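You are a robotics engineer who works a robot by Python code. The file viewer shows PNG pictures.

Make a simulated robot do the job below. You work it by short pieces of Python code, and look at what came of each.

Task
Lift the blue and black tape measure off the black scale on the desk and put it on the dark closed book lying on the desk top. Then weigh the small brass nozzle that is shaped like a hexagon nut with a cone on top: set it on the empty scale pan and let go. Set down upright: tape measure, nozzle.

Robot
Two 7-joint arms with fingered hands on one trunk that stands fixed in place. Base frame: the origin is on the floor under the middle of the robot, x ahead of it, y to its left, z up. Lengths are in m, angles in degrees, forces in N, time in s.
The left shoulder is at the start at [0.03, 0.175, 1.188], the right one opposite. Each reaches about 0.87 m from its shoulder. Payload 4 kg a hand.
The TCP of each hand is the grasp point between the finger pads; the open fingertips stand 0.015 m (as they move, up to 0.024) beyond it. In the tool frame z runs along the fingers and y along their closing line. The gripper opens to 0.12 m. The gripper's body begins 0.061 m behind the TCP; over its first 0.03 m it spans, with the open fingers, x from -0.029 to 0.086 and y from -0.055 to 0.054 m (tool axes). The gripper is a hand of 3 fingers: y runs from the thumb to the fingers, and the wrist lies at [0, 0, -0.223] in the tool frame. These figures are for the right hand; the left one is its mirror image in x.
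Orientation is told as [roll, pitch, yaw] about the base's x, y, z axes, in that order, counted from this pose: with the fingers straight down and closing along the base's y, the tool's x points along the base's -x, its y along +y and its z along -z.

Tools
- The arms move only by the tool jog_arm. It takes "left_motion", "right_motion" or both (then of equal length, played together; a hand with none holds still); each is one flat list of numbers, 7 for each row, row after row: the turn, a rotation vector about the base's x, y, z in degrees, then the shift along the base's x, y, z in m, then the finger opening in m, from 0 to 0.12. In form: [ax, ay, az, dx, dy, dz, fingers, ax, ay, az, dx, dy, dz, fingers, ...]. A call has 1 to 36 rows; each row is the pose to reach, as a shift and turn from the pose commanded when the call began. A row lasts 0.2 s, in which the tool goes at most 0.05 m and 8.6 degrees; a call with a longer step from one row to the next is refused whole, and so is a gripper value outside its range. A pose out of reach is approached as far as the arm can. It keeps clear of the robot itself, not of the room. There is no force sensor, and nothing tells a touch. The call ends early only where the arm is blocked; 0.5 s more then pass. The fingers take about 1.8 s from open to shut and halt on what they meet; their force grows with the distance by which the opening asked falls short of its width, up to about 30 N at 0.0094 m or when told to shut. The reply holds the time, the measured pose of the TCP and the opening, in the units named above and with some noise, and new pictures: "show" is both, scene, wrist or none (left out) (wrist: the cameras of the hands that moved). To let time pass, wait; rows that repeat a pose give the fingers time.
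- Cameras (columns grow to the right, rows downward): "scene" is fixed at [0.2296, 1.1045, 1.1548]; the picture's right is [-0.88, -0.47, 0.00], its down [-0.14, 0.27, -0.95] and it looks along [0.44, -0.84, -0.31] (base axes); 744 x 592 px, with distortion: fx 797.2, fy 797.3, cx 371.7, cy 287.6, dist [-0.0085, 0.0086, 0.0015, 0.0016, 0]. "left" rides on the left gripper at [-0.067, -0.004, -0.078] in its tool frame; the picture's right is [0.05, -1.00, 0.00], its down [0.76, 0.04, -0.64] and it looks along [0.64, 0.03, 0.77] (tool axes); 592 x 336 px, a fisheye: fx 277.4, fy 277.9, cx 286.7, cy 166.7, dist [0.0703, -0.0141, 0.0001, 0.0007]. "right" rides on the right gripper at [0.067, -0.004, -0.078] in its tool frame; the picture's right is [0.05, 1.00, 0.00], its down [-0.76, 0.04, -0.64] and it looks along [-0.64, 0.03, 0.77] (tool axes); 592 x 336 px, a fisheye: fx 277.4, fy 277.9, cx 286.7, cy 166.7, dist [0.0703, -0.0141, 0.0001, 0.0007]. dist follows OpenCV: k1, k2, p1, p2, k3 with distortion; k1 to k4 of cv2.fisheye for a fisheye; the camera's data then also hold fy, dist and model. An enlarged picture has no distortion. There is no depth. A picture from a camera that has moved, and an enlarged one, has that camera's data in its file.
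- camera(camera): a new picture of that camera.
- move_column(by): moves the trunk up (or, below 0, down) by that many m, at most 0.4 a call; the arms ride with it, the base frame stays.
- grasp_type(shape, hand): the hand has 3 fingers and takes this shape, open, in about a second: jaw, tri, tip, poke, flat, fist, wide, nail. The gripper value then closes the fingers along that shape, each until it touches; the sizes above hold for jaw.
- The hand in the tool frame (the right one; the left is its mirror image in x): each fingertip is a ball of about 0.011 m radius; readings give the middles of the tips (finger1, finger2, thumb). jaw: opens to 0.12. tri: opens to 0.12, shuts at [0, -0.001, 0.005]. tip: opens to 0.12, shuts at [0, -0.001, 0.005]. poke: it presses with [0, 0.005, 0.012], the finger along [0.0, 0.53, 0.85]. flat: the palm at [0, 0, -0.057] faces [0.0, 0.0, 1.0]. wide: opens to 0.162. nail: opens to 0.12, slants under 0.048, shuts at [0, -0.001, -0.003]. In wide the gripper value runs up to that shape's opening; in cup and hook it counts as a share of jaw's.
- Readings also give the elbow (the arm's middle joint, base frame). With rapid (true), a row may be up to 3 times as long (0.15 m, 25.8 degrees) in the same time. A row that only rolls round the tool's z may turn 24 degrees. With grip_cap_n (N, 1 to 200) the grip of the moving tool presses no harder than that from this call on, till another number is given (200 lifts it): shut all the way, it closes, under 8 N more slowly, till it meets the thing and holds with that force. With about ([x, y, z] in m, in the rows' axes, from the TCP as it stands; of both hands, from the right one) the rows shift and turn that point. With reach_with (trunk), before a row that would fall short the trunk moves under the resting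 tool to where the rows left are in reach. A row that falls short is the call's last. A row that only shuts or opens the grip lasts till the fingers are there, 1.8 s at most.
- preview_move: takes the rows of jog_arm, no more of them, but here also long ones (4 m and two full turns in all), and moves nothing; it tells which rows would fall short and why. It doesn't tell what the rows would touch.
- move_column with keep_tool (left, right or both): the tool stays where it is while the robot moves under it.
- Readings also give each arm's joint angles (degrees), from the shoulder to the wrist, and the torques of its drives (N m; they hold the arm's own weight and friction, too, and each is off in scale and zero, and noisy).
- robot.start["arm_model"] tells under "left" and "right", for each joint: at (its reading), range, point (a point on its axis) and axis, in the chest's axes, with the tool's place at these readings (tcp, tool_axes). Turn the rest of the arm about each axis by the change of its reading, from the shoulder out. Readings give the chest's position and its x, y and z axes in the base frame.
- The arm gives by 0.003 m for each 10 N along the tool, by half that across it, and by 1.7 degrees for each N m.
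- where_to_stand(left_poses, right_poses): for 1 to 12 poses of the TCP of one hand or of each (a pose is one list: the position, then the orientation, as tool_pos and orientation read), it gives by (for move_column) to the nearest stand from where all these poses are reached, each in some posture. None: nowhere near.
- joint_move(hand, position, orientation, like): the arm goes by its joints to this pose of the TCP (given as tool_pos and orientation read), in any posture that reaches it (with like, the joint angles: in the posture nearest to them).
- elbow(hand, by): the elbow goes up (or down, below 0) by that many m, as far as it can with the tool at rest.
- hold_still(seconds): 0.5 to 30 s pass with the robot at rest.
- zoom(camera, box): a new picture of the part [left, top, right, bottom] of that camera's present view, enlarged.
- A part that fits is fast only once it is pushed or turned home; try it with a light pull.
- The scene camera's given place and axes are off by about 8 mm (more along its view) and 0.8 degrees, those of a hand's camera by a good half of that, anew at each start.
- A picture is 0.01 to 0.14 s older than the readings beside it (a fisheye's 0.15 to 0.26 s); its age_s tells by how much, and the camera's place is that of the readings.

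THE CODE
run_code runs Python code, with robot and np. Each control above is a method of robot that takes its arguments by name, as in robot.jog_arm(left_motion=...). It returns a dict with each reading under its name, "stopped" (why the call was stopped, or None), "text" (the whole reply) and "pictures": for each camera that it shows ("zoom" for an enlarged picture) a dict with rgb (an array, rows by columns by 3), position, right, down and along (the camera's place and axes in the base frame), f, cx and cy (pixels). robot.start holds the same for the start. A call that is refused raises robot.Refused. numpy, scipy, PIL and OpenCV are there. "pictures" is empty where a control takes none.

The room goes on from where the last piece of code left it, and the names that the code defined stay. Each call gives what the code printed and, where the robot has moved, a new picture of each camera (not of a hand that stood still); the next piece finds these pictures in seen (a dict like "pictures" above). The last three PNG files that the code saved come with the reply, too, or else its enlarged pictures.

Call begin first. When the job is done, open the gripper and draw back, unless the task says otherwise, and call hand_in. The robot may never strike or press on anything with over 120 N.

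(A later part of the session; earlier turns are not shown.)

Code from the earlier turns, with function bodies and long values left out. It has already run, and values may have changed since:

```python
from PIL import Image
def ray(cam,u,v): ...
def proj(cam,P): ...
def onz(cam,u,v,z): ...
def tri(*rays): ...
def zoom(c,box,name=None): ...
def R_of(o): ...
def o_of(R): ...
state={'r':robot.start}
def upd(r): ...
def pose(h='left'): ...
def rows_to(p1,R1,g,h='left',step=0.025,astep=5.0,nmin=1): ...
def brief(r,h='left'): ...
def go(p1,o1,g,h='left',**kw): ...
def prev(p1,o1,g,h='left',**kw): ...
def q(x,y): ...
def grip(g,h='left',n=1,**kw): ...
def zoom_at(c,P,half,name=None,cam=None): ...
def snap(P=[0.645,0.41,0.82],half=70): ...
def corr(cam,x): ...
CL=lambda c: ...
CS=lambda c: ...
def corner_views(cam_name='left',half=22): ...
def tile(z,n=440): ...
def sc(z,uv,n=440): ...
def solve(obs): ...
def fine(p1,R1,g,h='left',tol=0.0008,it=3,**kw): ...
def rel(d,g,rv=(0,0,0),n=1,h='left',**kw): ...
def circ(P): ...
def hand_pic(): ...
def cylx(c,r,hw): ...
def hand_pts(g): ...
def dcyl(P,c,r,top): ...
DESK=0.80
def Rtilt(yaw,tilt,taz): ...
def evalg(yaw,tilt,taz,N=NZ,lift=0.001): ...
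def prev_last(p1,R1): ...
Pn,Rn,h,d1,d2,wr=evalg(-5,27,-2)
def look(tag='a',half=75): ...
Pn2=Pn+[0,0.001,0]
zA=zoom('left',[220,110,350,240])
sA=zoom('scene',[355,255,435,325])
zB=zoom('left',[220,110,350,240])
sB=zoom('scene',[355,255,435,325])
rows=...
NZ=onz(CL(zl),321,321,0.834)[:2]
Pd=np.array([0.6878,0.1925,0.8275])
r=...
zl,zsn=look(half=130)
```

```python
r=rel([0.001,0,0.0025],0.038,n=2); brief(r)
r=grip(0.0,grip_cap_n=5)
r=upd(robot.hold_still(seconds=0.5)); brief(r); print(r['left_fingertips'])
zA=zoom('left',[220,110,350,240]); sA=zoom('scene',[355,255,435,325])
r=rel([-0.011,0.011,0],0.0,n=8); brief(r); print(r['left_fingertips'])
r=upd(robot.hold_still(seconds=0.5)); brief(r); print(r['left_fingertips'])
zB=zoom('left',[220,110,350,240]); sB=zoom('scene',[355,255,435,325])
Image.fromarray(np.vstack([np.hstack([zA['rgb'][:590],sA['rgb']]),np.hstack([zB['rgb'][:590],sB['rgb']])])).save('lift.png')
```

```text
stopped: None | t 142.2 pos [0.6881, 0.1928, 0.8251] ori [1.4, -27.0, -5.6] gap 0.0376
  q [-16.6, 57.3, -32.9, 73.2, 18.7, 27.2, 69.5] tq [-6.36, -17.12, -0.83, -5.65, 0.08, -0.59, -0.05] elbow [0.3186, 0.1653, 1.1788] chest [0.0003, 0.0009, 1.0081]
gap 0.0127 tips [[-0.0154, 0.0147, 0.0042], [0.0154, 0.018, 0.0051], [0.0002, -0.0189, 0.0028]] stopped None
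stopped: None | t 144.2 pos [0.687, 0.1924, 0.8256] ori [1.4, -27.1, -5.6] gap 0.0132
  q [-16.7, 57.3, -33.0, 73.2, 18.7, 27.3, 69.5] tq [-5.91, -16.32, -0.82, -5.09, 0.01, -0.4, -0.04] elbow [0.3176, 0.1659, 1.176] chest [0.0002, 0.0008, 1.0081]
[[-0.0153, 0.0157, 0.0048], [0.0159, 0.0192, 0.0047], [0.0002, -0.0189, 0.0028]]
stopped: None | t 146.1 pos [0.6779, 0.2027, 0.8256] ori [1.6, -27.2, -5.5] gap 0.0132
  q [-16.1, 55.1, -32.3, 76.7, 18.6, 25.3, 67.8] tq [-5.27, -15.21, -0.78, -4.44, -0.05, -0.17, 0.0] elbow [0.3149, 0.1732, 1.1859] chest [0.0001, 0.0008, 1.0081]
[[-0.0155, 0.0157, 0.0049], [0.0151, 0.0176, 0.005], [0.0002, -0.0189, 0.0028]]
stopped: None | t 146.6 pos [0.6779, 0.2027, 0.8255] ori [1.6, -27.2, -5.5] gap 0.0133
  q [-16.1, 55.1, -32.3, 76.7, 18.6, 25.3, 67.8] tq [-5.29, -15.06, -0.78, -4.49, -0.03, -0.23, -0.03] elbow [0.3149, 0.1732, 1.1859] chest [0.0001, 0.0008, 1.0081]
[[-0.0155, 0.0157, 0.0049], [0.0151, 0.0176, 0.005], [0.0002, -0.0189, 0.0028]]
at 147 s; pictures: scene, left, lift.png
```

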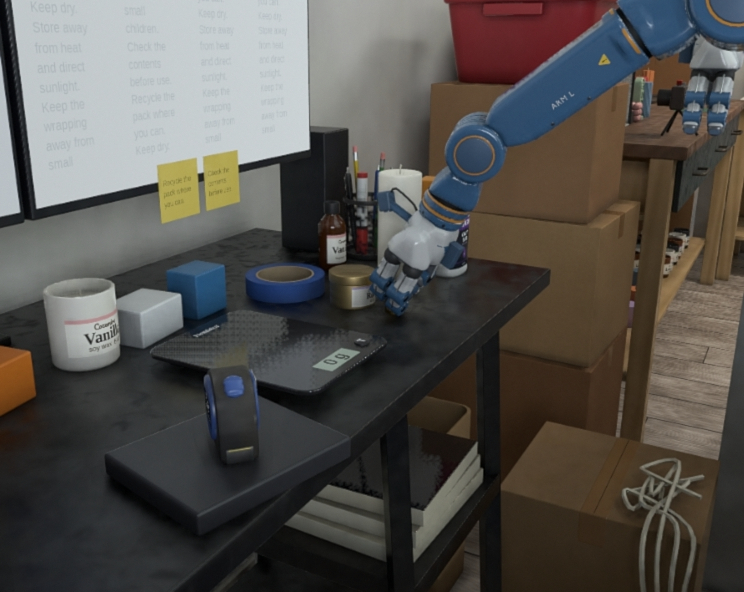

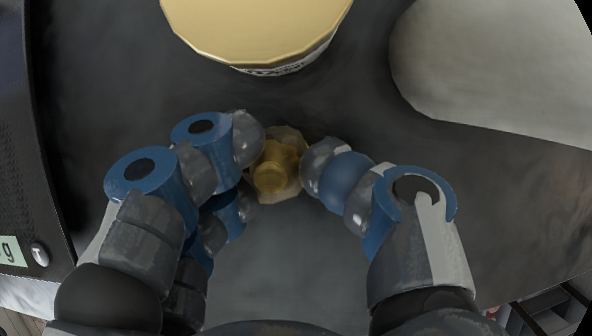

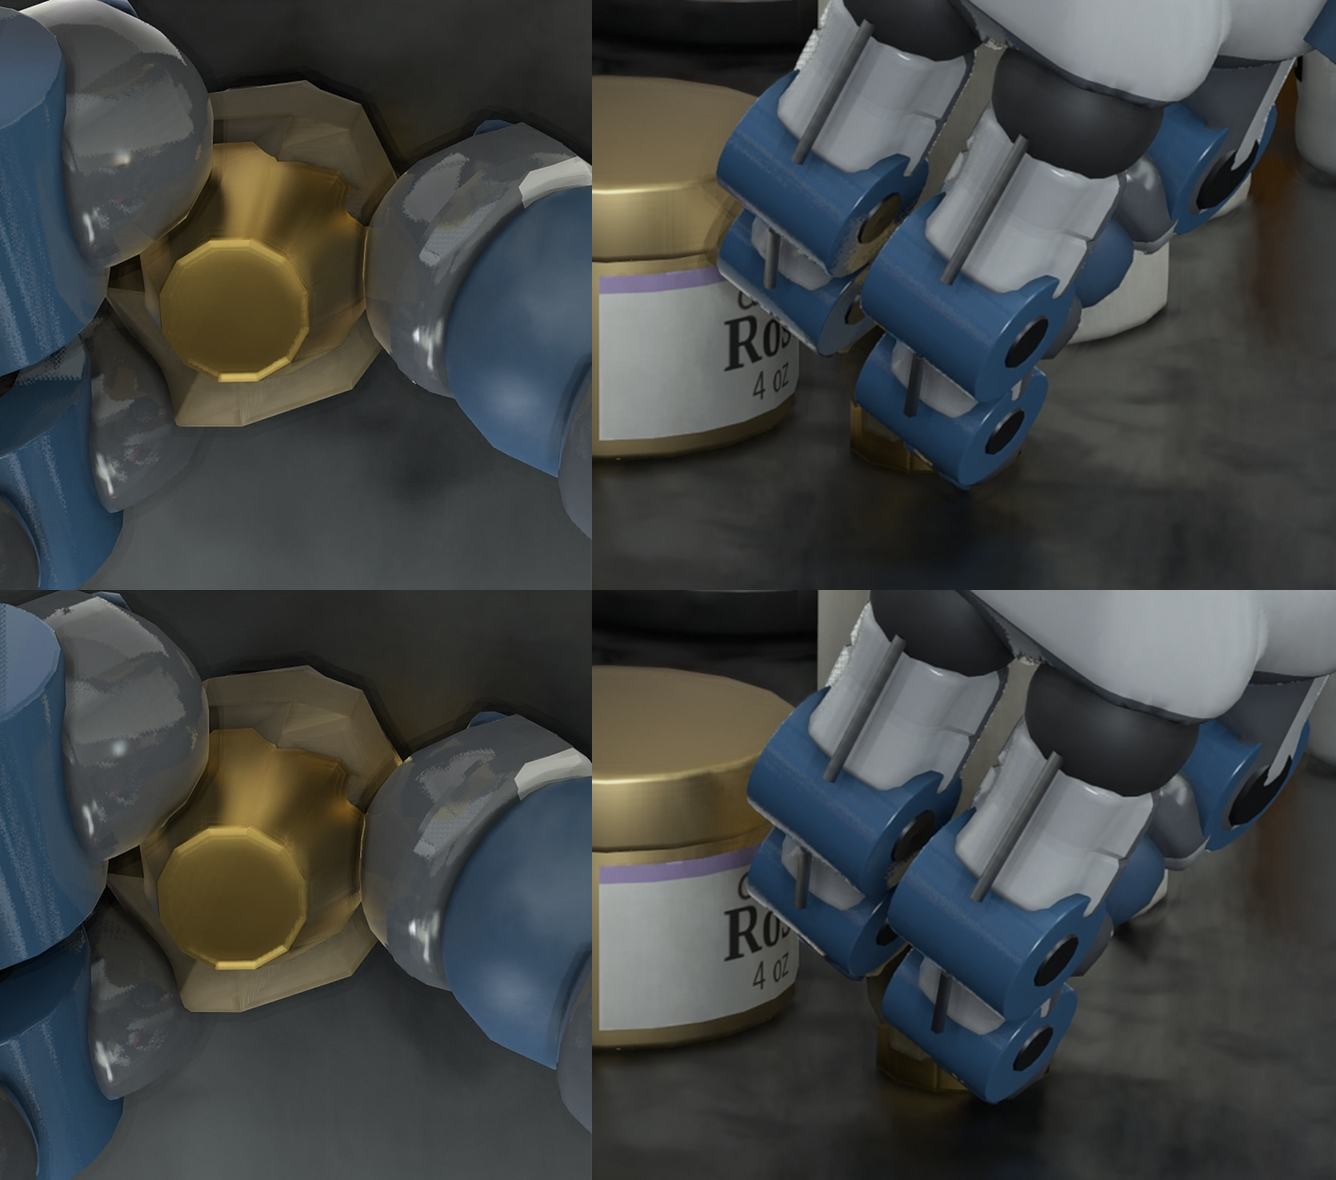

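```python
for i in range(3):
    r=rel([-0.013,0.007,0.0002],0.0,n=6); print(r['left_tool_pos'],r['left_orientation'],r['left_joint torques'],r['left_fingertips'],r['stopped'])
    if r['left_finger_gap']<0.008: break
rows=[]
for g in (0.014,0.018,0.024,0.032,0.042,0.042): rows+=[0,0,0,0,0,0,g]
r=upd(robot.jog_arm(left_motion=rows)); brief(r)
p,R=pose(); NZ=p[:2]+[0.004,0]
go(p-0.06*R[:,2],R,0.042,step=0.008)
upd(robot.hold_still(seconds=0.6))
zl,zsn=look(half=75)
zs2=zoom_at('scene',[NZ[0],NZ[1],0.817],30,'zs2.png')
```

```text
[0.6644, 0.2103, 0.8256] [1.6, -27.1, -5.5] [-5.43, -14.77, -0.58, -5.07, -0.01, -0.31, 0.0] [[-0.0155, 0.0157, 0.0049], [0.0151, 0.0176, 0.005], [0.0002, -0.0189, 0.0028]] None
[0.6525, 0.2165, 0.8259] [1.5, -27.1, -5.6] [-4.53, -14.37, -0.5, -4.04, -0.08, -0.19, -0.07] [[-0.015, 0.0153, 0.0039], [0.0151, 0.0176, 0.005], [0.0002, -0.0189, 0.0028]] None
[0.6395, 0.224, 0.8259] [1.5, -27.0, -5.6] [-4.73, -14.21, -0.3, -4.53, -0.04, -0.22, -0.08] [[-0.015, 0.0153, 0.0039], [0.0151, 0.0176, 0.005], [0.0002, -0.0189, 0.0028]] None
stopped: None | t 153.5 pos [0.6395, 0.2246, 0.8252] ori [1.5, -27.0, -5.6] gap 0.0423
  q [-15.1, 48.4, -30.8, 88.0, 18.3, 19.6, 63.7] tq [-5.68, -15.35, -0.21, -5.24, 0.01, -0.55, -0.03] elbow [0.2932, 0.1946, 1.2149] chest [0.0003, 0.0009, 1.0081]
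stopped: None | t 155.5 pos [0.6111, 0.2252, 0.8788] ori [1.5, -27.0, -5.5] gap 0.0425
  q [-21.6, 40.2, -35.7, 94.5, 16.0, 22.4, 65.3] tq [-5.5, -13.52, -0.44, -5.36, -0.05, -0.45, -0.02] elbow [0.2585, 0.1916, 1.253] chest [0.0002, 0.0008, 1.0081]
tips rel [[-13.9523  31.2158  81.5745]
 [-41.4624  33.3179  69.4119]
 [-33.1846 -31.2589  75.2349]]
at 156 s; pictures: scene, left, look_a.png, zs2.png
```

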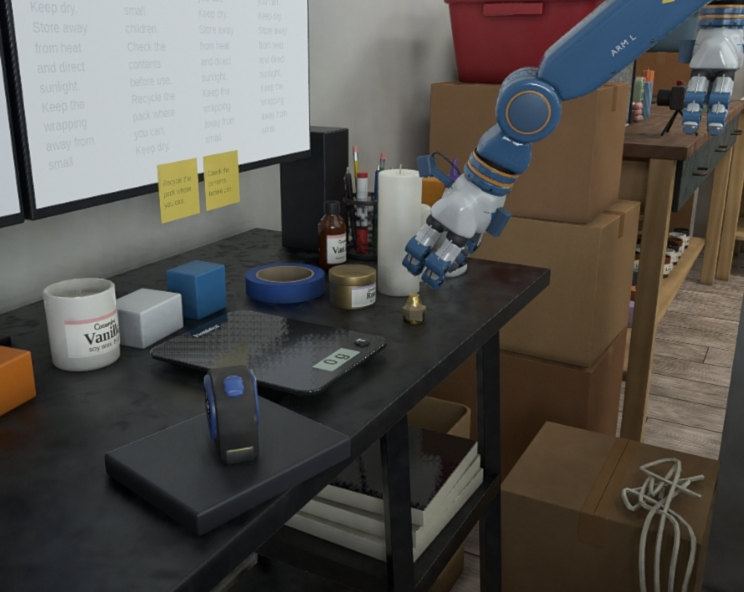

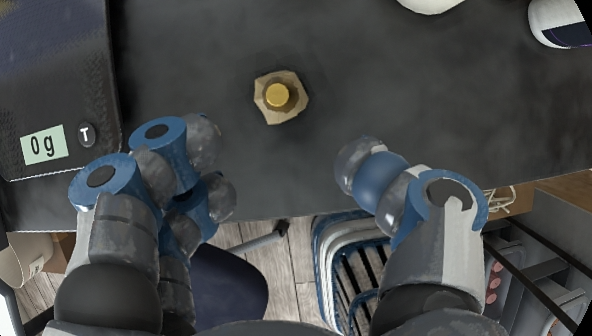

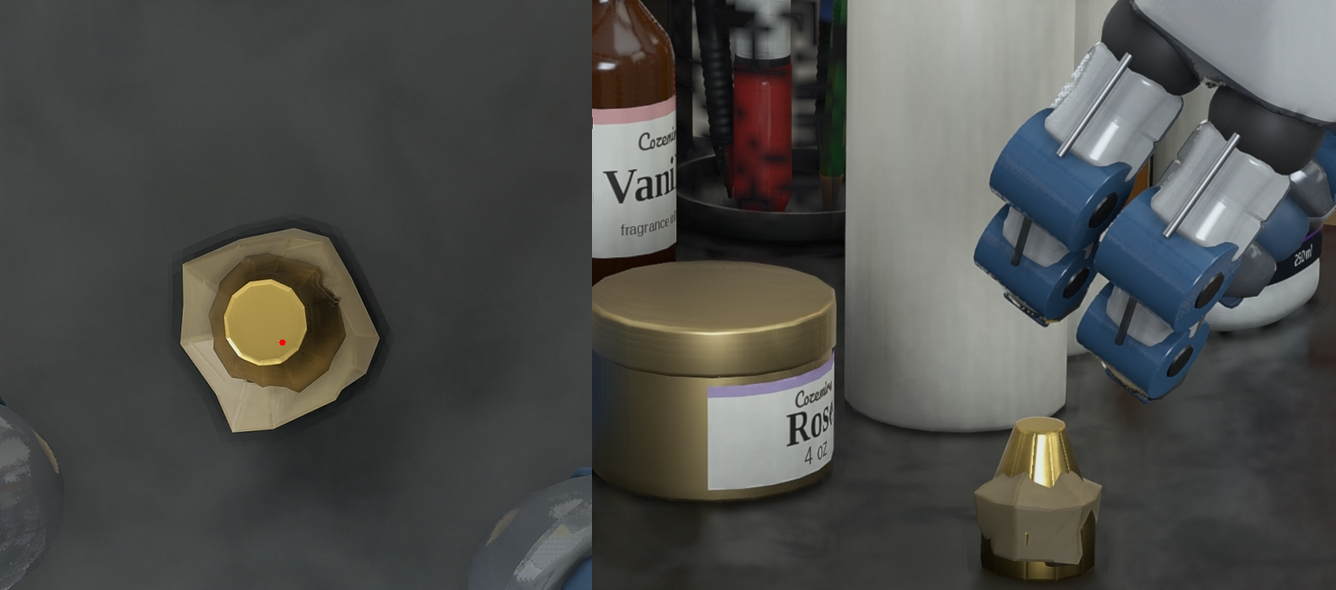

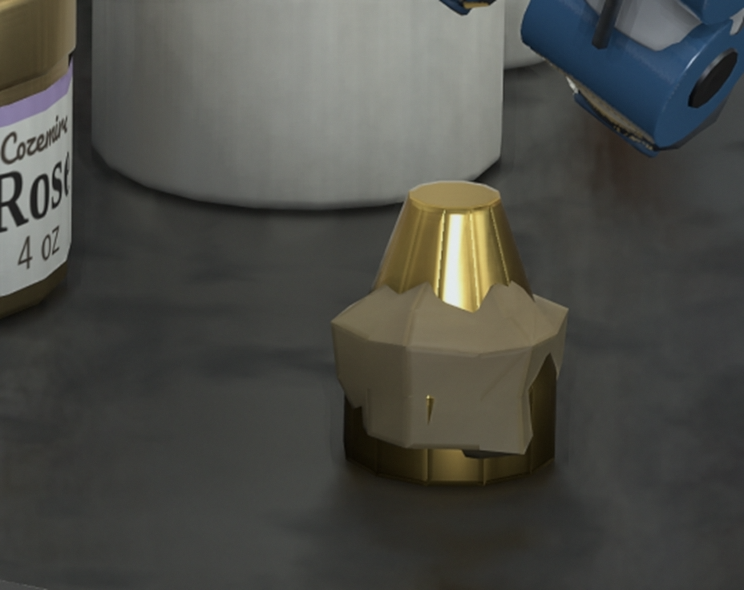

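```python
nt,e=tri(ray(CL(zl),265,322),ray(CS(zs2),454,195)); print(nt,e)
NZ=onz(CL(zl),265,322,0.834)[:2]; print(NZ)
for tilt in (12,14,16):
    for dl in (10,15,20,25,30):
        p,R,h,d1,d2,wr=evalg(5-dl,tilt,5,N=NZ,lift=0.0)
        print(tilt,dl,np.round(h*1000,1),'tin %.0f candle %.0f reach %.3f'%(d1*1e3,d2*1e3,wr),p)
```

```text
[0.6461 0.2265 0.834 ] [0.0005809040818017727, 0.0005809040818019004]
[0.6466 0.2267]
12 10 [19.8 13.7 16.2] tin 54 candle 42 reach 0.571 [0.6453 0.2243 0.8218]
12 15 [20.5 14.5 16.2] tin 52 candle 35 reach 0.571 [0.6452 0.2243 0.8223]
12 20 [21.3 15.5 16.3] tin 50 candle 29 reach 0.571 [0.6451 0.2244 0.8228]
12 25 [22.1 16.4 16.5] tin 47 candle 23 reach 0.571 [0.6449 0.2244 0.8233]
12 30 [22.7 17.3 16.6] tin 45 candle 19 reach 0.570 [0.6448 0.2244 0.8237]
14 10 [20.9 13.7 16.5] tin 54 candle 42 reach 0.563 [0.6452 0.2244 0.8222]
14 15 [21.5 14.5 16.3] tin 52 candle 35 reach 0.563 [0.6451 0.2244 0.8225]
14 20 [22.5 15.6 16.5] tin 50 candle 29 reach 0.563 [0.645  0.2243 0.8231]
14 25 [23.3 16.7 16.7] tin 48 candle 24 reach 0.563 [0.6448 0.2243 0.8237]
14 30 [24.1 17.8 16.8] tin 45 candle 21 reach 0.563 [0.6447 0.2244 0.8242]
16 10 [21.9 13.8 16.8] tin 54 candle 42 reach 0.556 [0.645  0.2244 0.8226]
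16 15 [22.5 14.5 16.5] tin 52 candle 36 reach 0.555 [0.645  0.2244 0.8228]
16 20 [23.6 15.8 16.6] tin 50 candle 30 reach 0.555 [0.6449 0.2243 0.8235]
16 25 [24.6 17.1 16.8] tin 48 candle 25 reach 0.555 [0.6448 0.2243 0.8241]
16 30 [25.4 18.3 17. ] tin 45 candle 22 reach 0.555 [0.6447 0.2243 0.8247]
at 156 s; pictures: none, as the robot has not moved
```

```python
NZ=np.array([0.6464,0.2266])
Pn,Rn,h,d1,d2,wr=evalg(5-12,14,5,N=NZ,lift=0.0); print(Pn,o_of(Rn))
go(Pn-0.06*Rn[:,2],Rn,0.042,step=0.01,astep=3)
go(Pn-0.025*Rn[:,2],Rn,0.042,step=0.006)
go(Pn-0.012*Rn[:,2],Rn,0.042,step=0.003)
go(Pn+[0,0,0.004],Rn,0.042,step=0.002)
t0=np.mean([upd(robot.hold_still(seconds=0.5))['left_joint torques'] for i in range(2)],0); print(t0)
for i in range(9):
    r=rel([0,0,-0.0008],0.042,n=2); tq=r['left_joint torques']; print(r['left_tool_pos'],r['left_orientation'],tq,r['stopped'])
    if (tq[1]-t0[1])/0.65+(tq[3]-t0[3])/0.35>3.0: break
upd(robot.hold_still(seconds=0.5)); brief(state['r'])
def look(tag='a',half=110):
    r=state['r']; p,R=pose(); tips=np.array(r['left_fingertips'])@R.T+p
    z=zoom('left',[285-half,170-half,285+half,170+half]); im=z['rgb'].copy()
    s=zoom_at('scene',p,42)
    Image.fromarray(np.hstack([im[:590],s['rgb']])).save('look_%s.png'%tag)
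    print('tips rel',(tips-[NZ[0],NZ[1],DESK])*1000)
    return z,s
zl,zsn=look()
```

```text
[0.6449 0.2242 0.8222] [  2.9675 -13.688   -7.3562]
stopped: None | t 157.5 pos [0.6305, 0.2228, 0.8797] ori [2.8, -13.8, -7.2] gap 0.0425
  q [-20.8, 50.4, -39.4, 73.9, 12.9, 47.1, 70.6] tq [-5.92, -15.8, -0.93, -5.51, 0.05, -0.41, -0.09] elbow [0.2922, 0.1686, 1.2138] chest [0.0004, 0.0011, 1.0081]
stopped: None | t 159.1 pos [0.6384, 0.2233, 0.847] ori [3.4, -13.6, -7.3] gap 0.0425
  q [-18.6, 54.3, -38.2, 72.4, 13.7, 44.6, 70.3] tq [-6.35, -16.57, -1.16, -5.41, -0.02, -0.4, -0.07] elbow [0.3101, 0.169, 1.1924] chest [0.0002, 0.001, 1.0081]
stopped: None | t 160.3 pos [0.6435, 0.2234, 0.8336] ori [2.8, -13.8, -7.2] gap 0.0425
  q [-17.3, 55.7, -37.3, 71.7, 14.4, 43.4, 69.8] tq [-6.13, -16.45, -1.1, -5.17, 0.01, -0.37, -0.08] elbow [0.3155, 0.1697, 1.1857] chest [0.0004, 0.001, 1.0081]
stopped: None | t 161.6 pos [0.6428, 0.225, 0.8265] ori [3.0, -13.8, -7.8] gap 0.0425
  q [-16.3, 56.4, -36.7, 71.3, 14.6, 42.9, 69.0] tq [-6.35, -16.03, -0.86, -5.79, -0.01, -0.25, 0.0] elbow [0.317, 0.1697, 1.1825] chest [0.0003, 0.0009, 1.0081]
[ -6.21  -16.625  -1.14   -5.47   -0.025  -0.315  -0.04 ]
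[0.6431, 0.2245, 0.8267] [3.0, -13.8, -7.8] [-6.2, -16.59, -1.05, -5.54, -0.03, -0.33, -0.04] None
[0.643, 0.2251, 0.825] [3.0, -13.8, -7.8] [-6.38, -16.95, -0.98, -5.2, -0.02, -0.38, -0.03] None
[0.644, 0.2252, 0.8241] [3.0, -13.8, -7.8] [-5.94, -16.14, -1.14, -5.82, 0.01, -0.25, -0.01] None
[0.6447, 0.2244, 0.8228] [3.0, -13.8, -7.8] [-5.75, -16.19, -0.82, -5.59, 0.03, -0.23, -0.05] None
[0.6442, 0.2252, 0.8218] [3.0, -13.8, -7.8] [-5.95, -16.52, -1.01, -5.21, 0.01, -0.4, -0.06] None
[0.6444, 0.2252, 0.8213] [3.0, -13.8, -7.8] [-6.02, -16.34, -1.02, -5.79, 0.03, -0.31, -0.04] None
[0.6439, 0.2245, 0.82] [3.0, -13.8, -7.8] [-6.51, -17.13, -1.07, -5.19, -0.02, -0.36, -0.01] None
[0.6443, 0.2244, 0.8198] [3.0, -13.8, -7.8] [-5.87, -16.4, -1.14, -5.66, -0.02, -0.34, -0.03] None
[0.6435, 0.2253, 0.82] [3.0, -13.9, -7.8] [-4.72, -15.81, -1.26, -4.28, -0.16, -0.36, -0.1] None
stopped: None | t 168.6 pos [0.6434, 0.2256, 0.82] ori [2.7, -13.9, -7.6] gap 0.0429
  q [-16.0, 56.8, -36.4, 71.4, 14.8, 42.2, 68.8] tq [-5.29, -15.4, -1.32, -4.51, -0.24, -0.15, -0.09] elbow [0.32, 0.1717, 1.175] chest [0.0001, 0.0008, 1.0081]
tips rel [[ 16.4502  28.6981  19.9914]
 [-12.987   32.0412  14.3861]
 [ -5.823  -32.9206  15.4968]]
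at 169 s; pictures: scene, left, look_a.png
```

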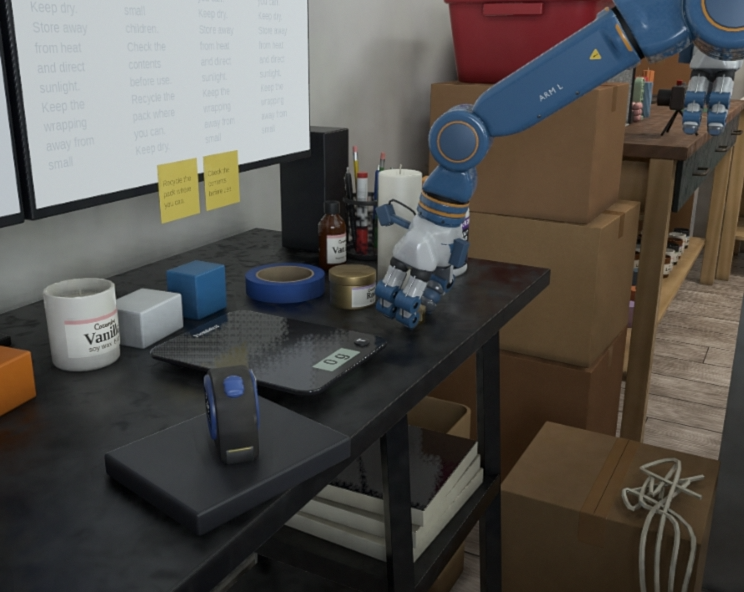

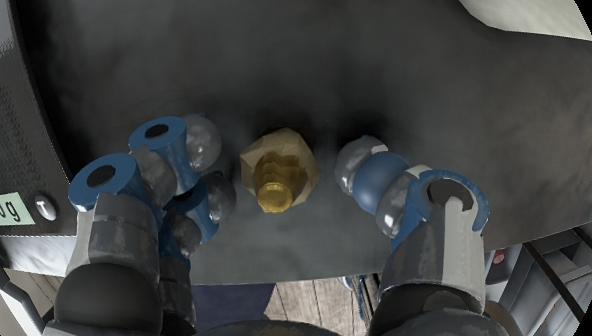

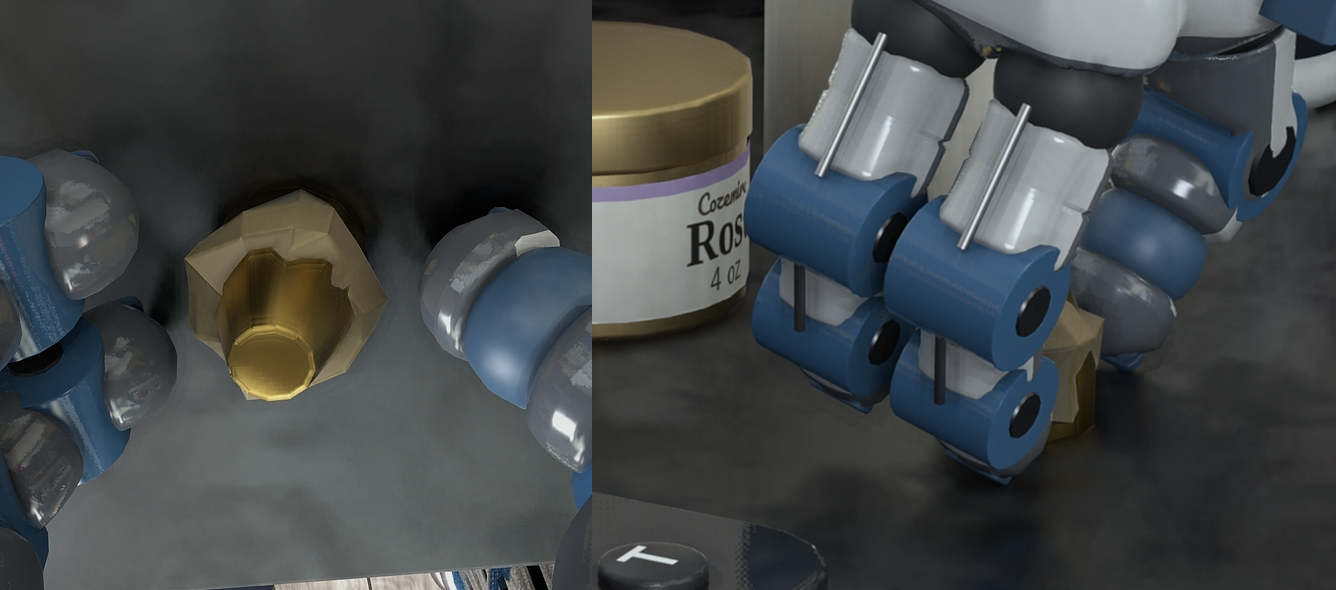

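```python
r=rel([0.0008,0,0.0017],0.042,n=2); brief(r)
r=grip(0.03)
r=grip(0.0,grip_cap_n=10)
r=upd(robot.hold_still(seconds=0.8)); brief(r); print(r['left_fingertips'])
Pg2,Rg2=pose()
zA=zoom('left',[220,110,350,240]); sA=zoom('scene',[375,270,455,340])
r=rel([0,0,0.008],0.0,n=5); brief(r); print(r['left_fingertips'])
r=upd(robot.hold_still(seconds=1.5)); brief(r); print(r['left_fingertips'])
zB=zoom('left',[220,110,350,240]); sB=zoom('scene',[375,270,455,340])
Image.fromarray(np.vstack([np.hstack([zA['rgb'][:590],sA['rgb']]),np.hstack([zB['rgb'][:590],sB['rgb']])])).save('lift.png')
```

```text
stopped: None | t 169.2 pos [0.6438, 0.2255, 0.8212] ori [2.9, -13.9, -7.7] gap 0.0417
  q [-16.0, 56.8, -36.5, 71.3, 14.7, 42.4, 68.9] tq [-6.56, -16.41, -1.03, -5.2, -0.06, -0.29, -0.01] elbow [0.32, 0.1717, 1.175] chest [0.0003, 0.0009, 1.0081]
gap 0.0323 tips [[-0.0152, 0.0264, 0.0031], [0.0153, 0.0249, 0.0039], [-0.0005, -0.0257, 0.0018]] stopped None
gap 0.0135 tips [[-0.0165, 0.0151, 0.0069], [0.0154, 0.0217, 0.0051], [-0.0005, -0.0204, 0.004]] stopped None
stopped: None | t 172.8 pos [0.6452, 0.2258, 0.8218] ori [2.9, -13.7, -7.7] gap 0.0141
  q [-16.1, 57.0, -36.5, 71.0, 14.7, 42.5, 69.0] tq [-5.75, -15.95, -1.04, -4.98, -0.01, -0.22, -0.05] elbow [0.3181, 0.1707, 1.1759] chest [0.0002, 0.0008, 1.0081]
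[[-0.0162, 0.0153, 0.0043], [0.0155, 0.0198, 0.0043], [-0.0002, -0.0187, 0.0024]]
stopped: None | t 174.3 pos [0.644, 0.2239, 0.828] ori [2.9, -13.7, -7.7] gap 0.0136
  q [-16.5, 56.4, -36.8, 70.9, 14.5, 43.3, 69.2] tq [-6.18, -16.81, -1.01, -5.53, 0.01, -0.41, -0.06] elbow [0.3164, 0.1706, 1.1811] chest [0.0003, 0.0009, 1.0081]
[[-0.0166, 0.014, 0.004], [0.0162, 0.018, 0.0039], [0.0001, -0.0142, 0.0024]]
stopped: None | t 175.8 pos [0.644, 0.2239, 0.8283] ori [2.9, -13.7, -7.7] gap 0.0122
  q [-16.5, 56.4, -36.8, 70.9, 14.5, 43.3, 69.2] tq [-6.06, -16.17, -0.99, -5.34, 0.02, -0.29, -0.07] elbow [0.3164, 0.1706, 1.1811] chest [0.0002, 0.0009, 1.0081]
[[-0.0166, 0.014, 0.004], [0.0156, 0.0184, 0.005], [0.0, -0.016, 0.0018]]
at 176 s; pictures: scene, left, lift.png
```

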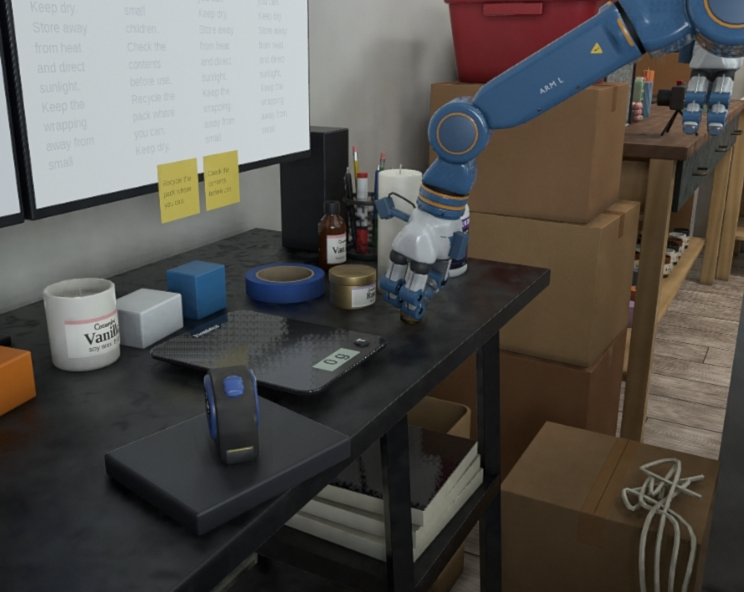

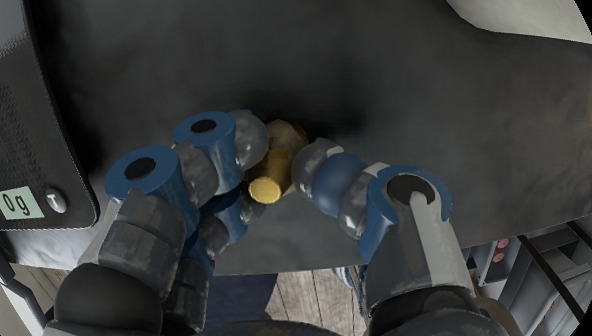

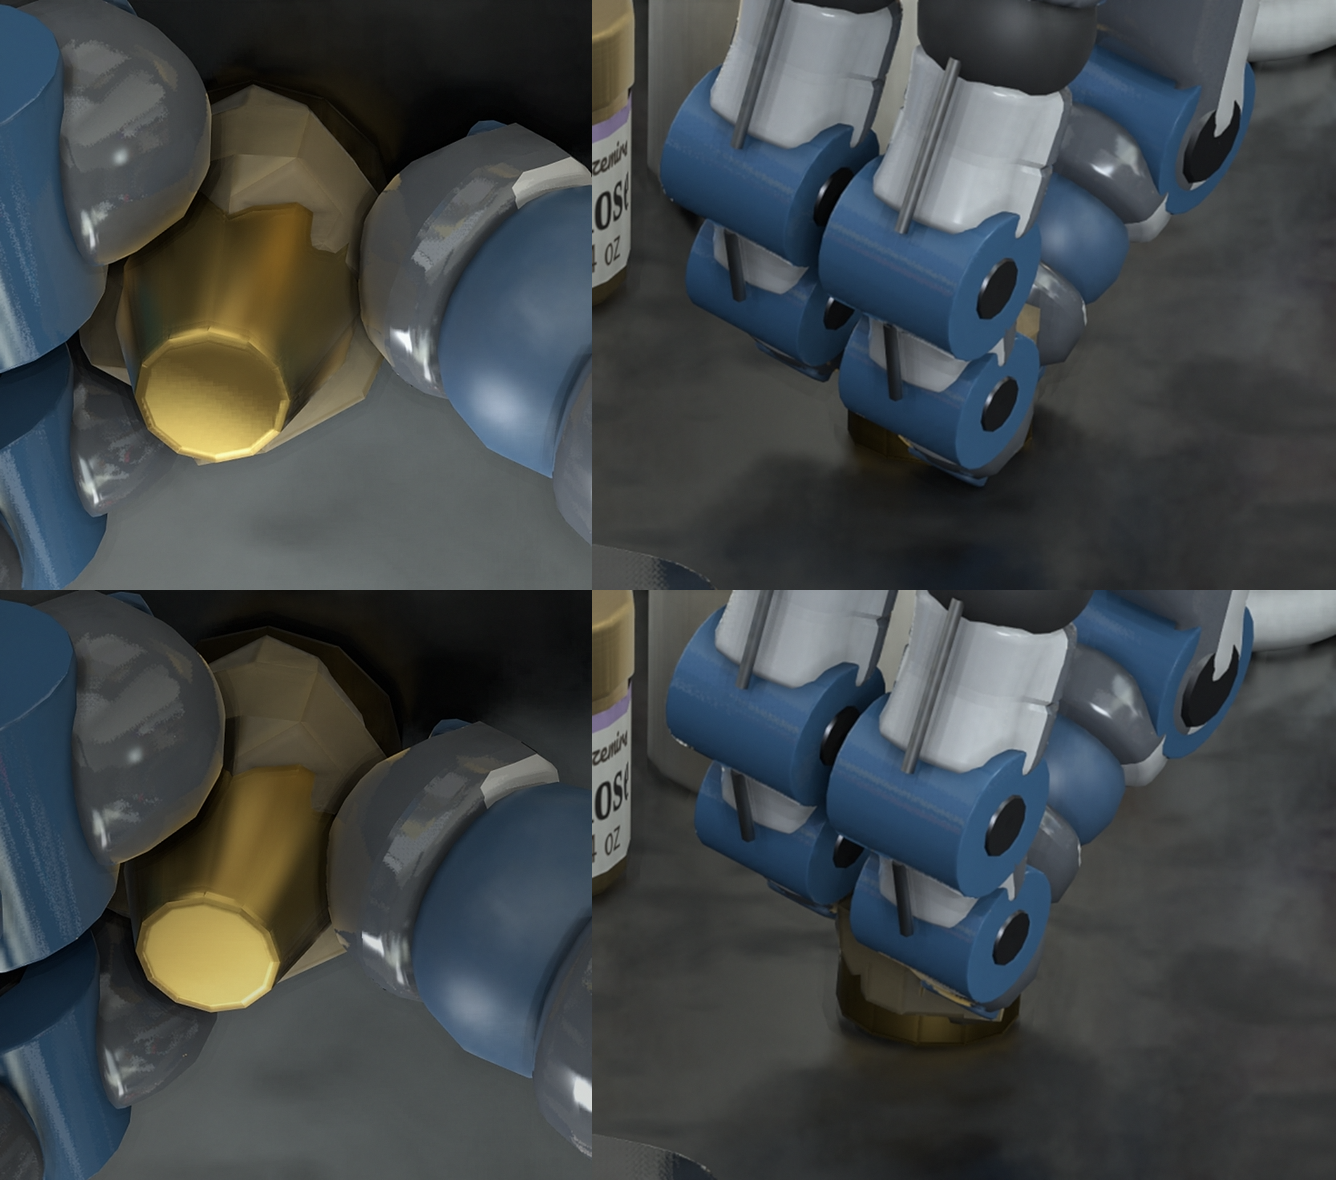

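```python
for z_,p_,R_,tips_,uv in ((zA,Pg2,Rg2,[[-0.0162,0.0153,0.0043],[0.0155,0.0198,0.0043],[-0.0002,-0.0187,0.0024]],(214,394)),):
    ax=onz(CL(z_),*uv,0.834); T=np.array(tips_)@R_.T+p_; print(ax,(T-ax)*1000,np.hypot(*(T-ax)[:,:2].T),T[:,2])
r=rel([0,0,-0.004],0.0,n=4)
rows=[]
for g in (0.012,0.016,0.020,0.026,0.034,0.045,0.045): rows+=[0,0,0,0,0,0,g]
r=upd(robot.jog_arm(left_motion=rows)); brief(r)
p,R=pose()
go(p-0.05*R[:,2],R,0.045,step=0.008)
upd(robot.hold_still(seconds=0.6))
zl=zoom_at('left',[NZ[0],NZ[1],0.82],50,'zl.png')
zs2=zoom_at('scene',[NZ[0],NZ[1],0.817],24,'zs2.png')
```

```text
[0.6464 0.2294 0.834 ] [[ 17.3135   9.5693 -11.7835]
 [-12.6582  18.1567 -19.0701]
 [ -2.6954 -22.0879 -15.4005]] [0.0198 0.0221 0.0223] [0.8222 0.8149 0.8186]
stopped: None | t 179.7 pos [0.6446, 0.2255, 0.8235] ori [2.9, -13.8, -7.7] gap 0.0445
  q [-16.3, 56.6, -36.6, 71.1, 14.6, 42.8, 69.1] tq [-6.13, -16.63, -1.07, -5.53, -0.03, -0.31, -0.04] elbow [0.3174, 0.1719, 1.1789] chest [0.0003, 0.0009, 1.0081]
stopped: None | t 181.6 pos [0.6339, 0.2247, 0.8741] ori [2.9, -13.8, -7.7] gap 0.0447
  q [-19.9, 50.9, -38.7, 73.5, 12.8, 46.6, 70.0] tq [-5.35, -15.37, -0.85, -6.06, 0.01, -0.23, -0.03] elbow [0.2947, 0.171, 1.2119] chest [0.0003, 0.0009, 1.0081]
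at 182 s; pictures: scene, left, zl.png, zs2.png
```

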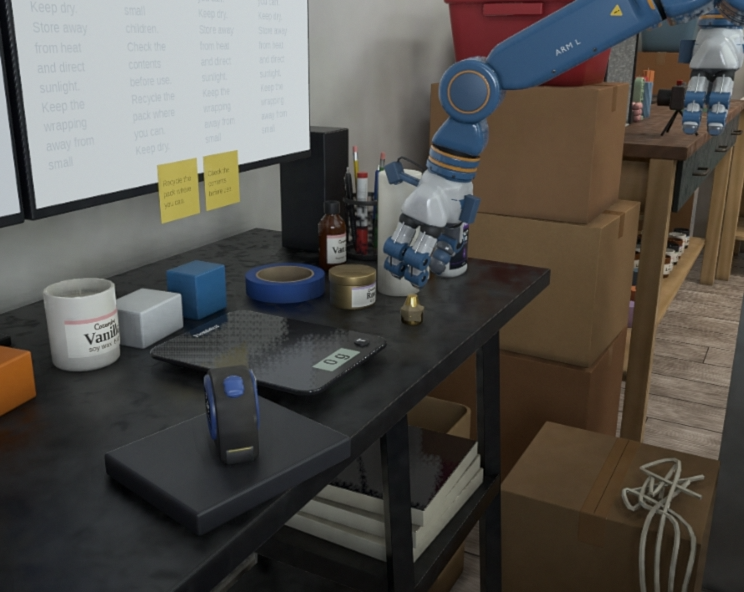

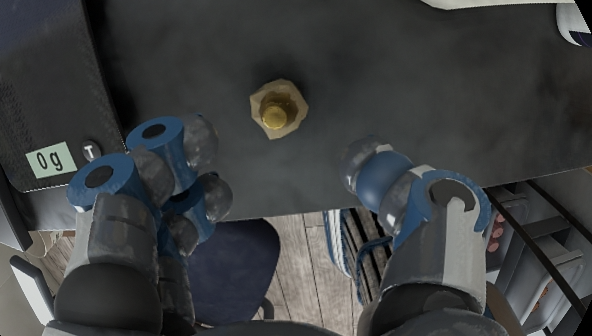

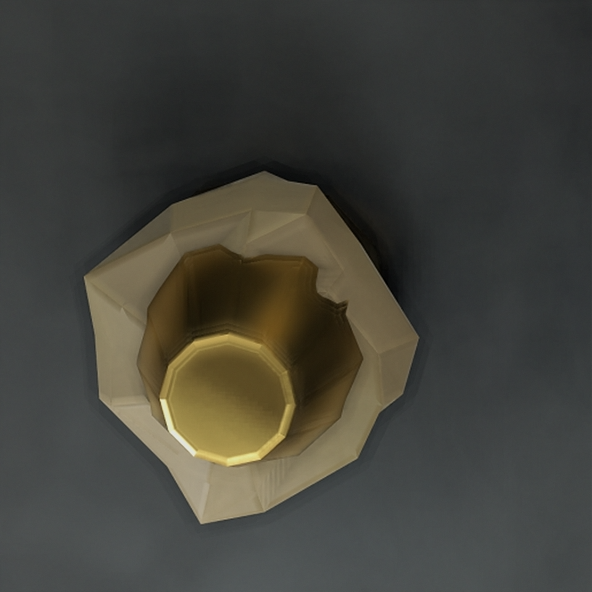

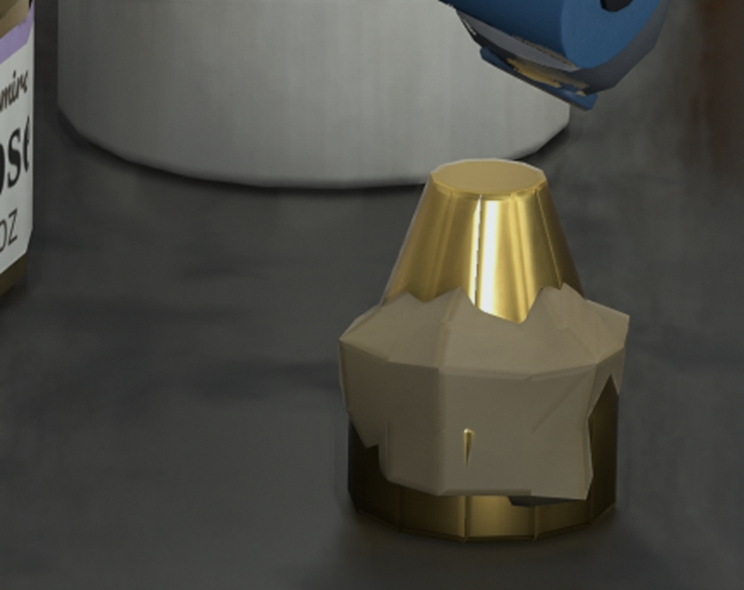

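```python
nt,e=tri(ray(CL(zl),227,399),ray(CS(zs2),488,176)); print(nt,e)
NZ=onz(CL(zl),227,399,0.834)[:2]; print(NZ)
Pn,Rn,h,d1,d2,wr=evalg(-2,6,13,N=NZ,lift=0.0); print(Pn,o_of(Rn),h,d1,d2,wr)
go(Pn+[-0.005,0,0.06],Rn,0.045,step=0.01,astep=3)
r=upd(robot.grasp_type(shape='nail',hand='left')); print(r['left_finger_gap'],r['left_fingertips'])
grip(0.040)
go(Pn+[0,0,0.025],Rn,0.04,step=0.006)
go(Pn+[0,0,0.008],Rn,0.04,step=0.003)
go(Pn+[0,0,-0.001],Rn,0.04,step=0.002)
def touch_down(g,thr=4.0,n=14,dz=0.0008):
    t0=np.mean([upd(robot.hold_still(seconds=0.5))['left_joint torques'] for i in range(3)],0); print(t0)
    hit=0
    for i in range(n):
        r=rel([0,0,-dz],g,n=2); tq=r['left_joint torques']; F=0.5*((tq[1]-t0[1])/0.6+(tq[3]-t0[3])/0.3)
        print(r['left_tool_pos'],r['left_orientation'],tq,'F %.1f'%F,r['stopped'])
        if F>thr: break
touch_down(0.04,thr=3.0)
upd(robot.hold_still(seconds=0.5)); brief(state['r'])
zl,zsn=look()
```

```text
[0.6461 0.2306 0.8344] [7.103009833867883e-06, 7.103009834004148e-06]
[0.646  0.2306]
[0.6454 0.2281 0.8212] [ 1.5582 -5.7948 -2.0789] [0.0174 0.0143 0.0157] 0.05547336133327685 0.04720934798214996 0.5946085444291178
stopped: None | t 183.3 pos [0.639, 0.2273, 0.8803] ori [1.7, -5.5, -2.2] gap 0.0447
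  q [-16.3, 57.7, -39.8, 57.3, 13.2, 64.3, 76.7] tq [-6.09, -17.0, -1.51, -5.82, -0.16, -0.13, 0.0] elbow [0.3211, 0.1706, 1.1758] chest [0.0004, 0.0008, 1.0081]
0.1192 [[-0.0157, 0.0673, 0.0061], [0.0156, 0.0669, 0.0059], [-0.0002, -0.0703, 0.003]]
gap 0.0401 tips [[-0.0152, 0.0306, -0.0024], [0.0156, 0.03, -0.003], [0.0, -0.0312, -0.005]] stopped None
stopped: None | t 187.9 pos [0.6455, 0.2279, 0.8464] ori [1.3, -5.7, -2.1] gap 0.0393
  q [-14.2, 60.8, -38.5, 56.6, 14.2, 61.1, 76.3] tq [-6.46, -17.88, -1.2, -5.68, -0.02, -0.22, -0.03] elbow [0.3323, 0.172, 1.158] chest [0.0004, 0.001, 1.0081]
stopped: None | t 189.4 pos [0.646, 0.2286, 0.83] ori [1.6, -6.1, -2.2] gap 0.0393
  q [-13.9, 61.8, -38.2, 58.1, 14.4, 58.3, 76.1] tq [-6.38, -17.74, -1.14, -5.8, -0.02, -0.21, -0.06] elbow [0.3307, 0.1702, 1.1518] chest [0.0003, 0.0009, 1.0081]
stopped: None | t 190.7 pos [0.644, 0.2264, 0.8177] ori [2.0, -5.9, -1.7] gap 0.0393
  q [-13.9, 62.8, -38.3, 58.4, 14.4, 57.4, 76.8] tq [-6.16, -17.73, -1.45, -5.76, -0.03, -0.24, -0.05] elbow [0.3324, 0.1696, 1.1453] chest [0.0004, 0.0009, 1.0081]
[ -6.3667 -17.7     -1.3267  -5.5067  -0.0667  -0.1467  -0.0567]
[0.6449, 0.2278, 0.8192] [2.0, -5.9, -1.7] [-6.3, -17.82, -1.19, -5.22, -0.06, -0.21, -0.07] F 0.4 None
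[0.6458, 0.2283, 0.8173] [2.0, -5.9, -1.7] [-6.17, -17.28, -1.27, -5.73, -0.06, -0.1, -0.07] F -0.0 None
[0.6443, 0.2283, 0.8173] [2.0, -5.9, -1.7] [-6.63, -17.94, -1.4, -5.36, -0.09, -0.22, -0.08] F 0.0 None
[0.645, 0.2275, 0.8158] [2.0, -5.9, -1.7] [-6.24, -17.65, -1.21, -5.17, -0.06, -0.23, -0.06] F 0.6 None
[0.6446, 0.2273, 0.8156] [2.0, -5.9, -1.7] [-6.38, -17.45, -1.36, -5.8, -0.04, -0.12, -0.04] F -0.3 None
[0.644, 0.2284, 0.8147] [2.0, -5.9, -1.7] [-6.23, -18.18, -1.15, -5.23, -0.05, -0.24, -0.09] F 0.1 None
[0.6443, 0.2275, 0.8127] [2.0, -5.9, -1.7] [-6.84, -17.97, -1.23, -5.13, -0.04, -0.19, -0.03] F 0.4 None
[0.6438, 0.2275, 0.8118] [2.0, -5.9, -1.7] [-6.02, -17.31, -1.1, -5.83, -0.04, -0.08, -0.02] F -0.2 None
[0.6438, 0.2275, 0.8117] [2.0, -5.9, -1.7] [-6.42, -17.9, -1.42, -5.33, -0.06, -0.16, -0.04] F 0.1 None
[0.6436, 0.2273, 0.8115] [2.0, -5.9, -1.7] [-6.59, -17.5, -1.33, -5.06, -0.1, -0.18, -0.1] F 0.9 None
[0.6439, 0.2274, 0.8113] [2.0, -5.9, -1.7] [-6.06, -16.84, -1.15, -5.53, -0.01, -0.07, 0.0] F 0.7 None
[0.644, 0.2272, 0.811] [2.0, -5.9, -1.7] [-5.72, -16.16, -0.88, -5.32, -0.03, -0.23, -0.07] F 1.6 None
[0.6443, 0.2271, 0.8104] [1.7, -5.8, -1.6] [-5.14, -16.58, -1.23, -4.4, -0.15, -0.18, -0.09] F 2.8 None
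[0.6445, 0.2266, 0.8103] [1.6, -5.8, -1.6] [-4.98, -15.47, -1.28, -4.54, -0.22, -0.31, -0.07] F 3.5 None
stopped: None | t 202.8 pos [0.6445, 0.2269, 0.8108] ori [1.6, -5.8, -1.6] gap 0.0389
  q [-13.3, 63.3, -37.8, 58.6, 14.8, 56.5, 76.4] tq [-5.26, -15.02, -1.03, -4.34, -0.1, -0.21, -0.09] elbow [0.3388, 0.1732, 1.1409] chest [-0.0006, 0.0002, 1.0072]
tips rel [[ 14.1128  26.3686  15.5729]
 [-16.3208  26.3963  13.264 ]
 [ -2.7804 -35.9875  13.2767]]
at 203 s; pictures: scene, left, look_a.png
```

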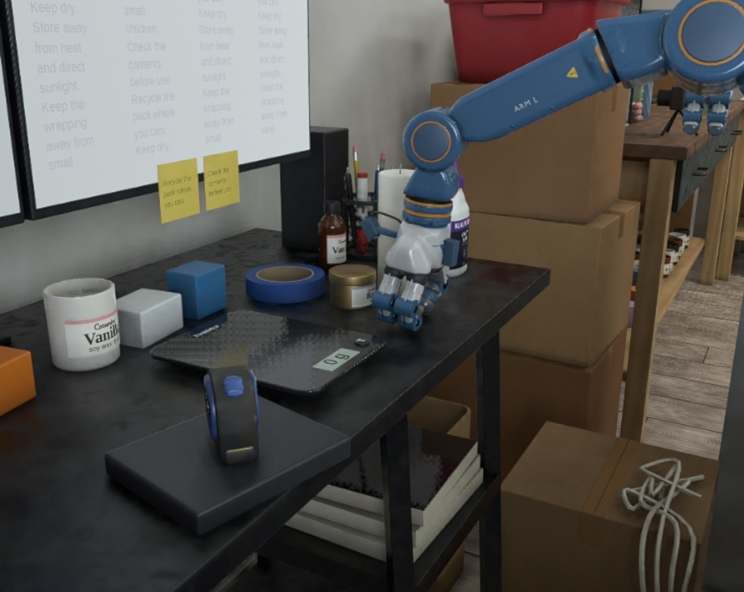

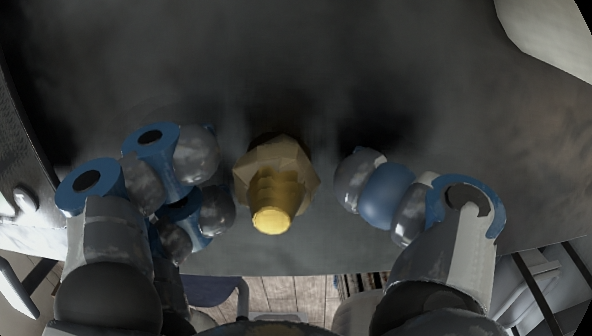

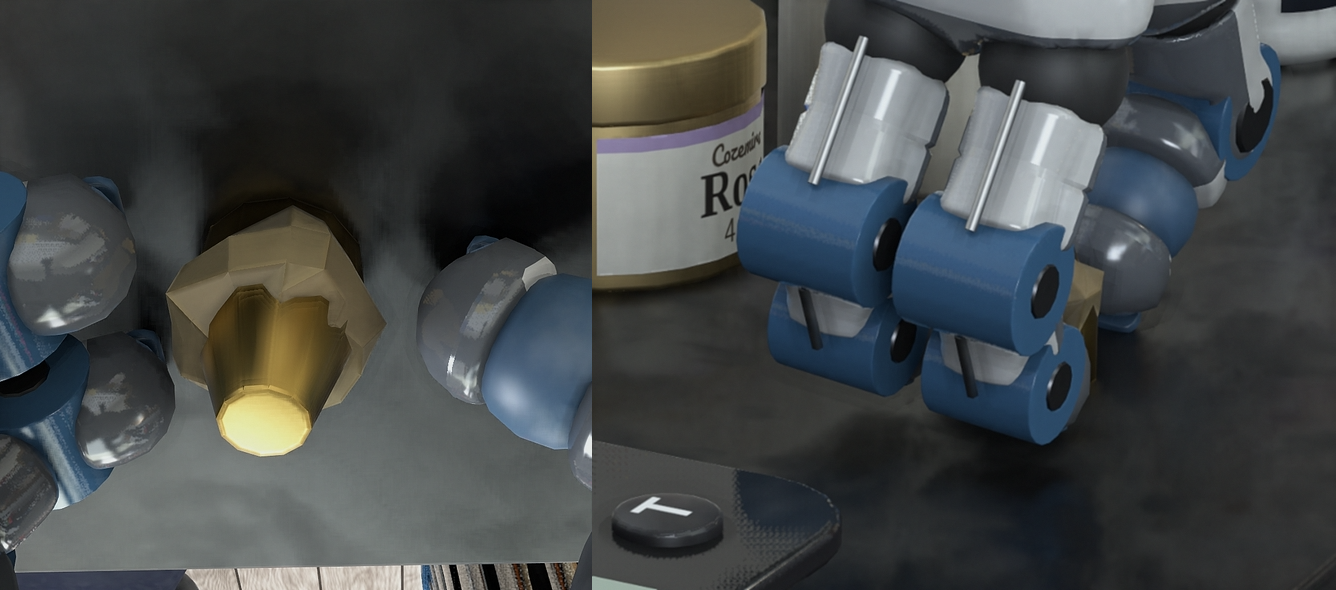

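```python
r=rel([0.0005,0,0.0006],0.04,n=1); brief(r)
r=grip(0.0,grip_cap_n=10)
r=upd(robot.hold_still(seconds=0.8)); brief(r); print(r['left_fingertips'])
Pg2,Rg2=pose(); print(np.array(r['left_fingertips'])@Rg2.T+Pg2)
zA=zoom('left',[220,110,350,240]); sA=zoom('scene',[375,270,455,340])
r=rel([0,0,0.009],0.0,n=4); brief(r); print(r['left_fingertips'])
r=upd(robot.hold_still(seconds=1.5)); brief(r); print(r['left_fingertips'])
zB=zoom('left',[220,110,350,240]); sB=zoom('scene',[375,270,455,340])
Image.fromarray(np.vstack([np.hstack([zA['rgb'][:590],sA['rgb']]),np.hstack([zB['rgb'][:590],sB['rgb']])])).save('lift.png')
```

```text
stopped: None | t 203.2 pos [0.6445, 0.2271, 0.8108] ori [1.6, -5.8, -1.6] gap 0.0385
  q [-13.3, 63.3, -37.8, 58.5, 14.8, 56.5, 76.3] tq [-5.71, -14.78, -0.94, -4.39, -0.07, -0.37, -0.03] elbow [0.3388, 0.1732, 1.1409] chest [-0.0005, 0.0002, 1.0072]
gap 0.0181 tips [[-0.0164, 0.0192, -0.0029], [0.0165, 0.0195, -0.0035], [0.0001, -0.0204, -0.0062]] stopped None
stopped: None | t 205.7 pos [0.6449, 0.2284, 0.809] ori [2.0, -5.8, -1.7] gap 0.0183
  q [-13.4, 63.6, -38.0, 58.4, 14.6, 56.4, 76.6] tq [-5.5, -16.38, -1.44, -4.53, -0.14, -0.09, -0.06] elbow [0.3364, 0.1735, 1.1418] chest [-0.0002, 0.0002, 1.0072]
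[[-0.0164, 0.0192, -0.0029], [0.0165, 0.0195, -0.0035], [0.0001, -0.0204, -0.0062]]
[[0.6614 0.247  0.8142]
 [0.6286 0.2483 0.8115]
 [0.6436 0.2078 0.8144]]
stopped: None | t 207.0 pos [0.646, 0.2276, 0.8169] ori [2.0, -5.9, -1.7] gap 0.0172
  q [-13.6, 63.0, -38.1, 58.2, 14.4, 57.3, 76.7] tq [-6.18, -17.37, -1.34, -5.83, -0.05, -0.06, 0.0] elbow [0.3365, 0.1682, 1.1432] chest [0.0004, 0.0005, 1.0084]
[[-0.0164, 0.0192, -0.0029], [0.0163, 0.0189, -0.0029], [0.0001, -0.0204, -0.0062]]
stopped: None | t 208.5 pos [0.6458, 0.2275, 0.8166] ori [2.0, -5.9, -1.7] gap 0.0164
  q [-13.6, 63.0, -38.1, 58.2, 14.5, 57.3, 76.7] tq [-6.39, -17.97, -1.36, -5.66, -0.07, -0.19, -0.05] elbow [0.3365, 0.1682, 1.1432] chest [0.0003, 0.0005, 1.0084]
[[-0.0164, 0.0192, -0.0029], [0.0163, 0.0189, -0.0029], [0.0001, -0.0204, -0.0062]]
at 208 s; pictures: scene, left, lift.png
```

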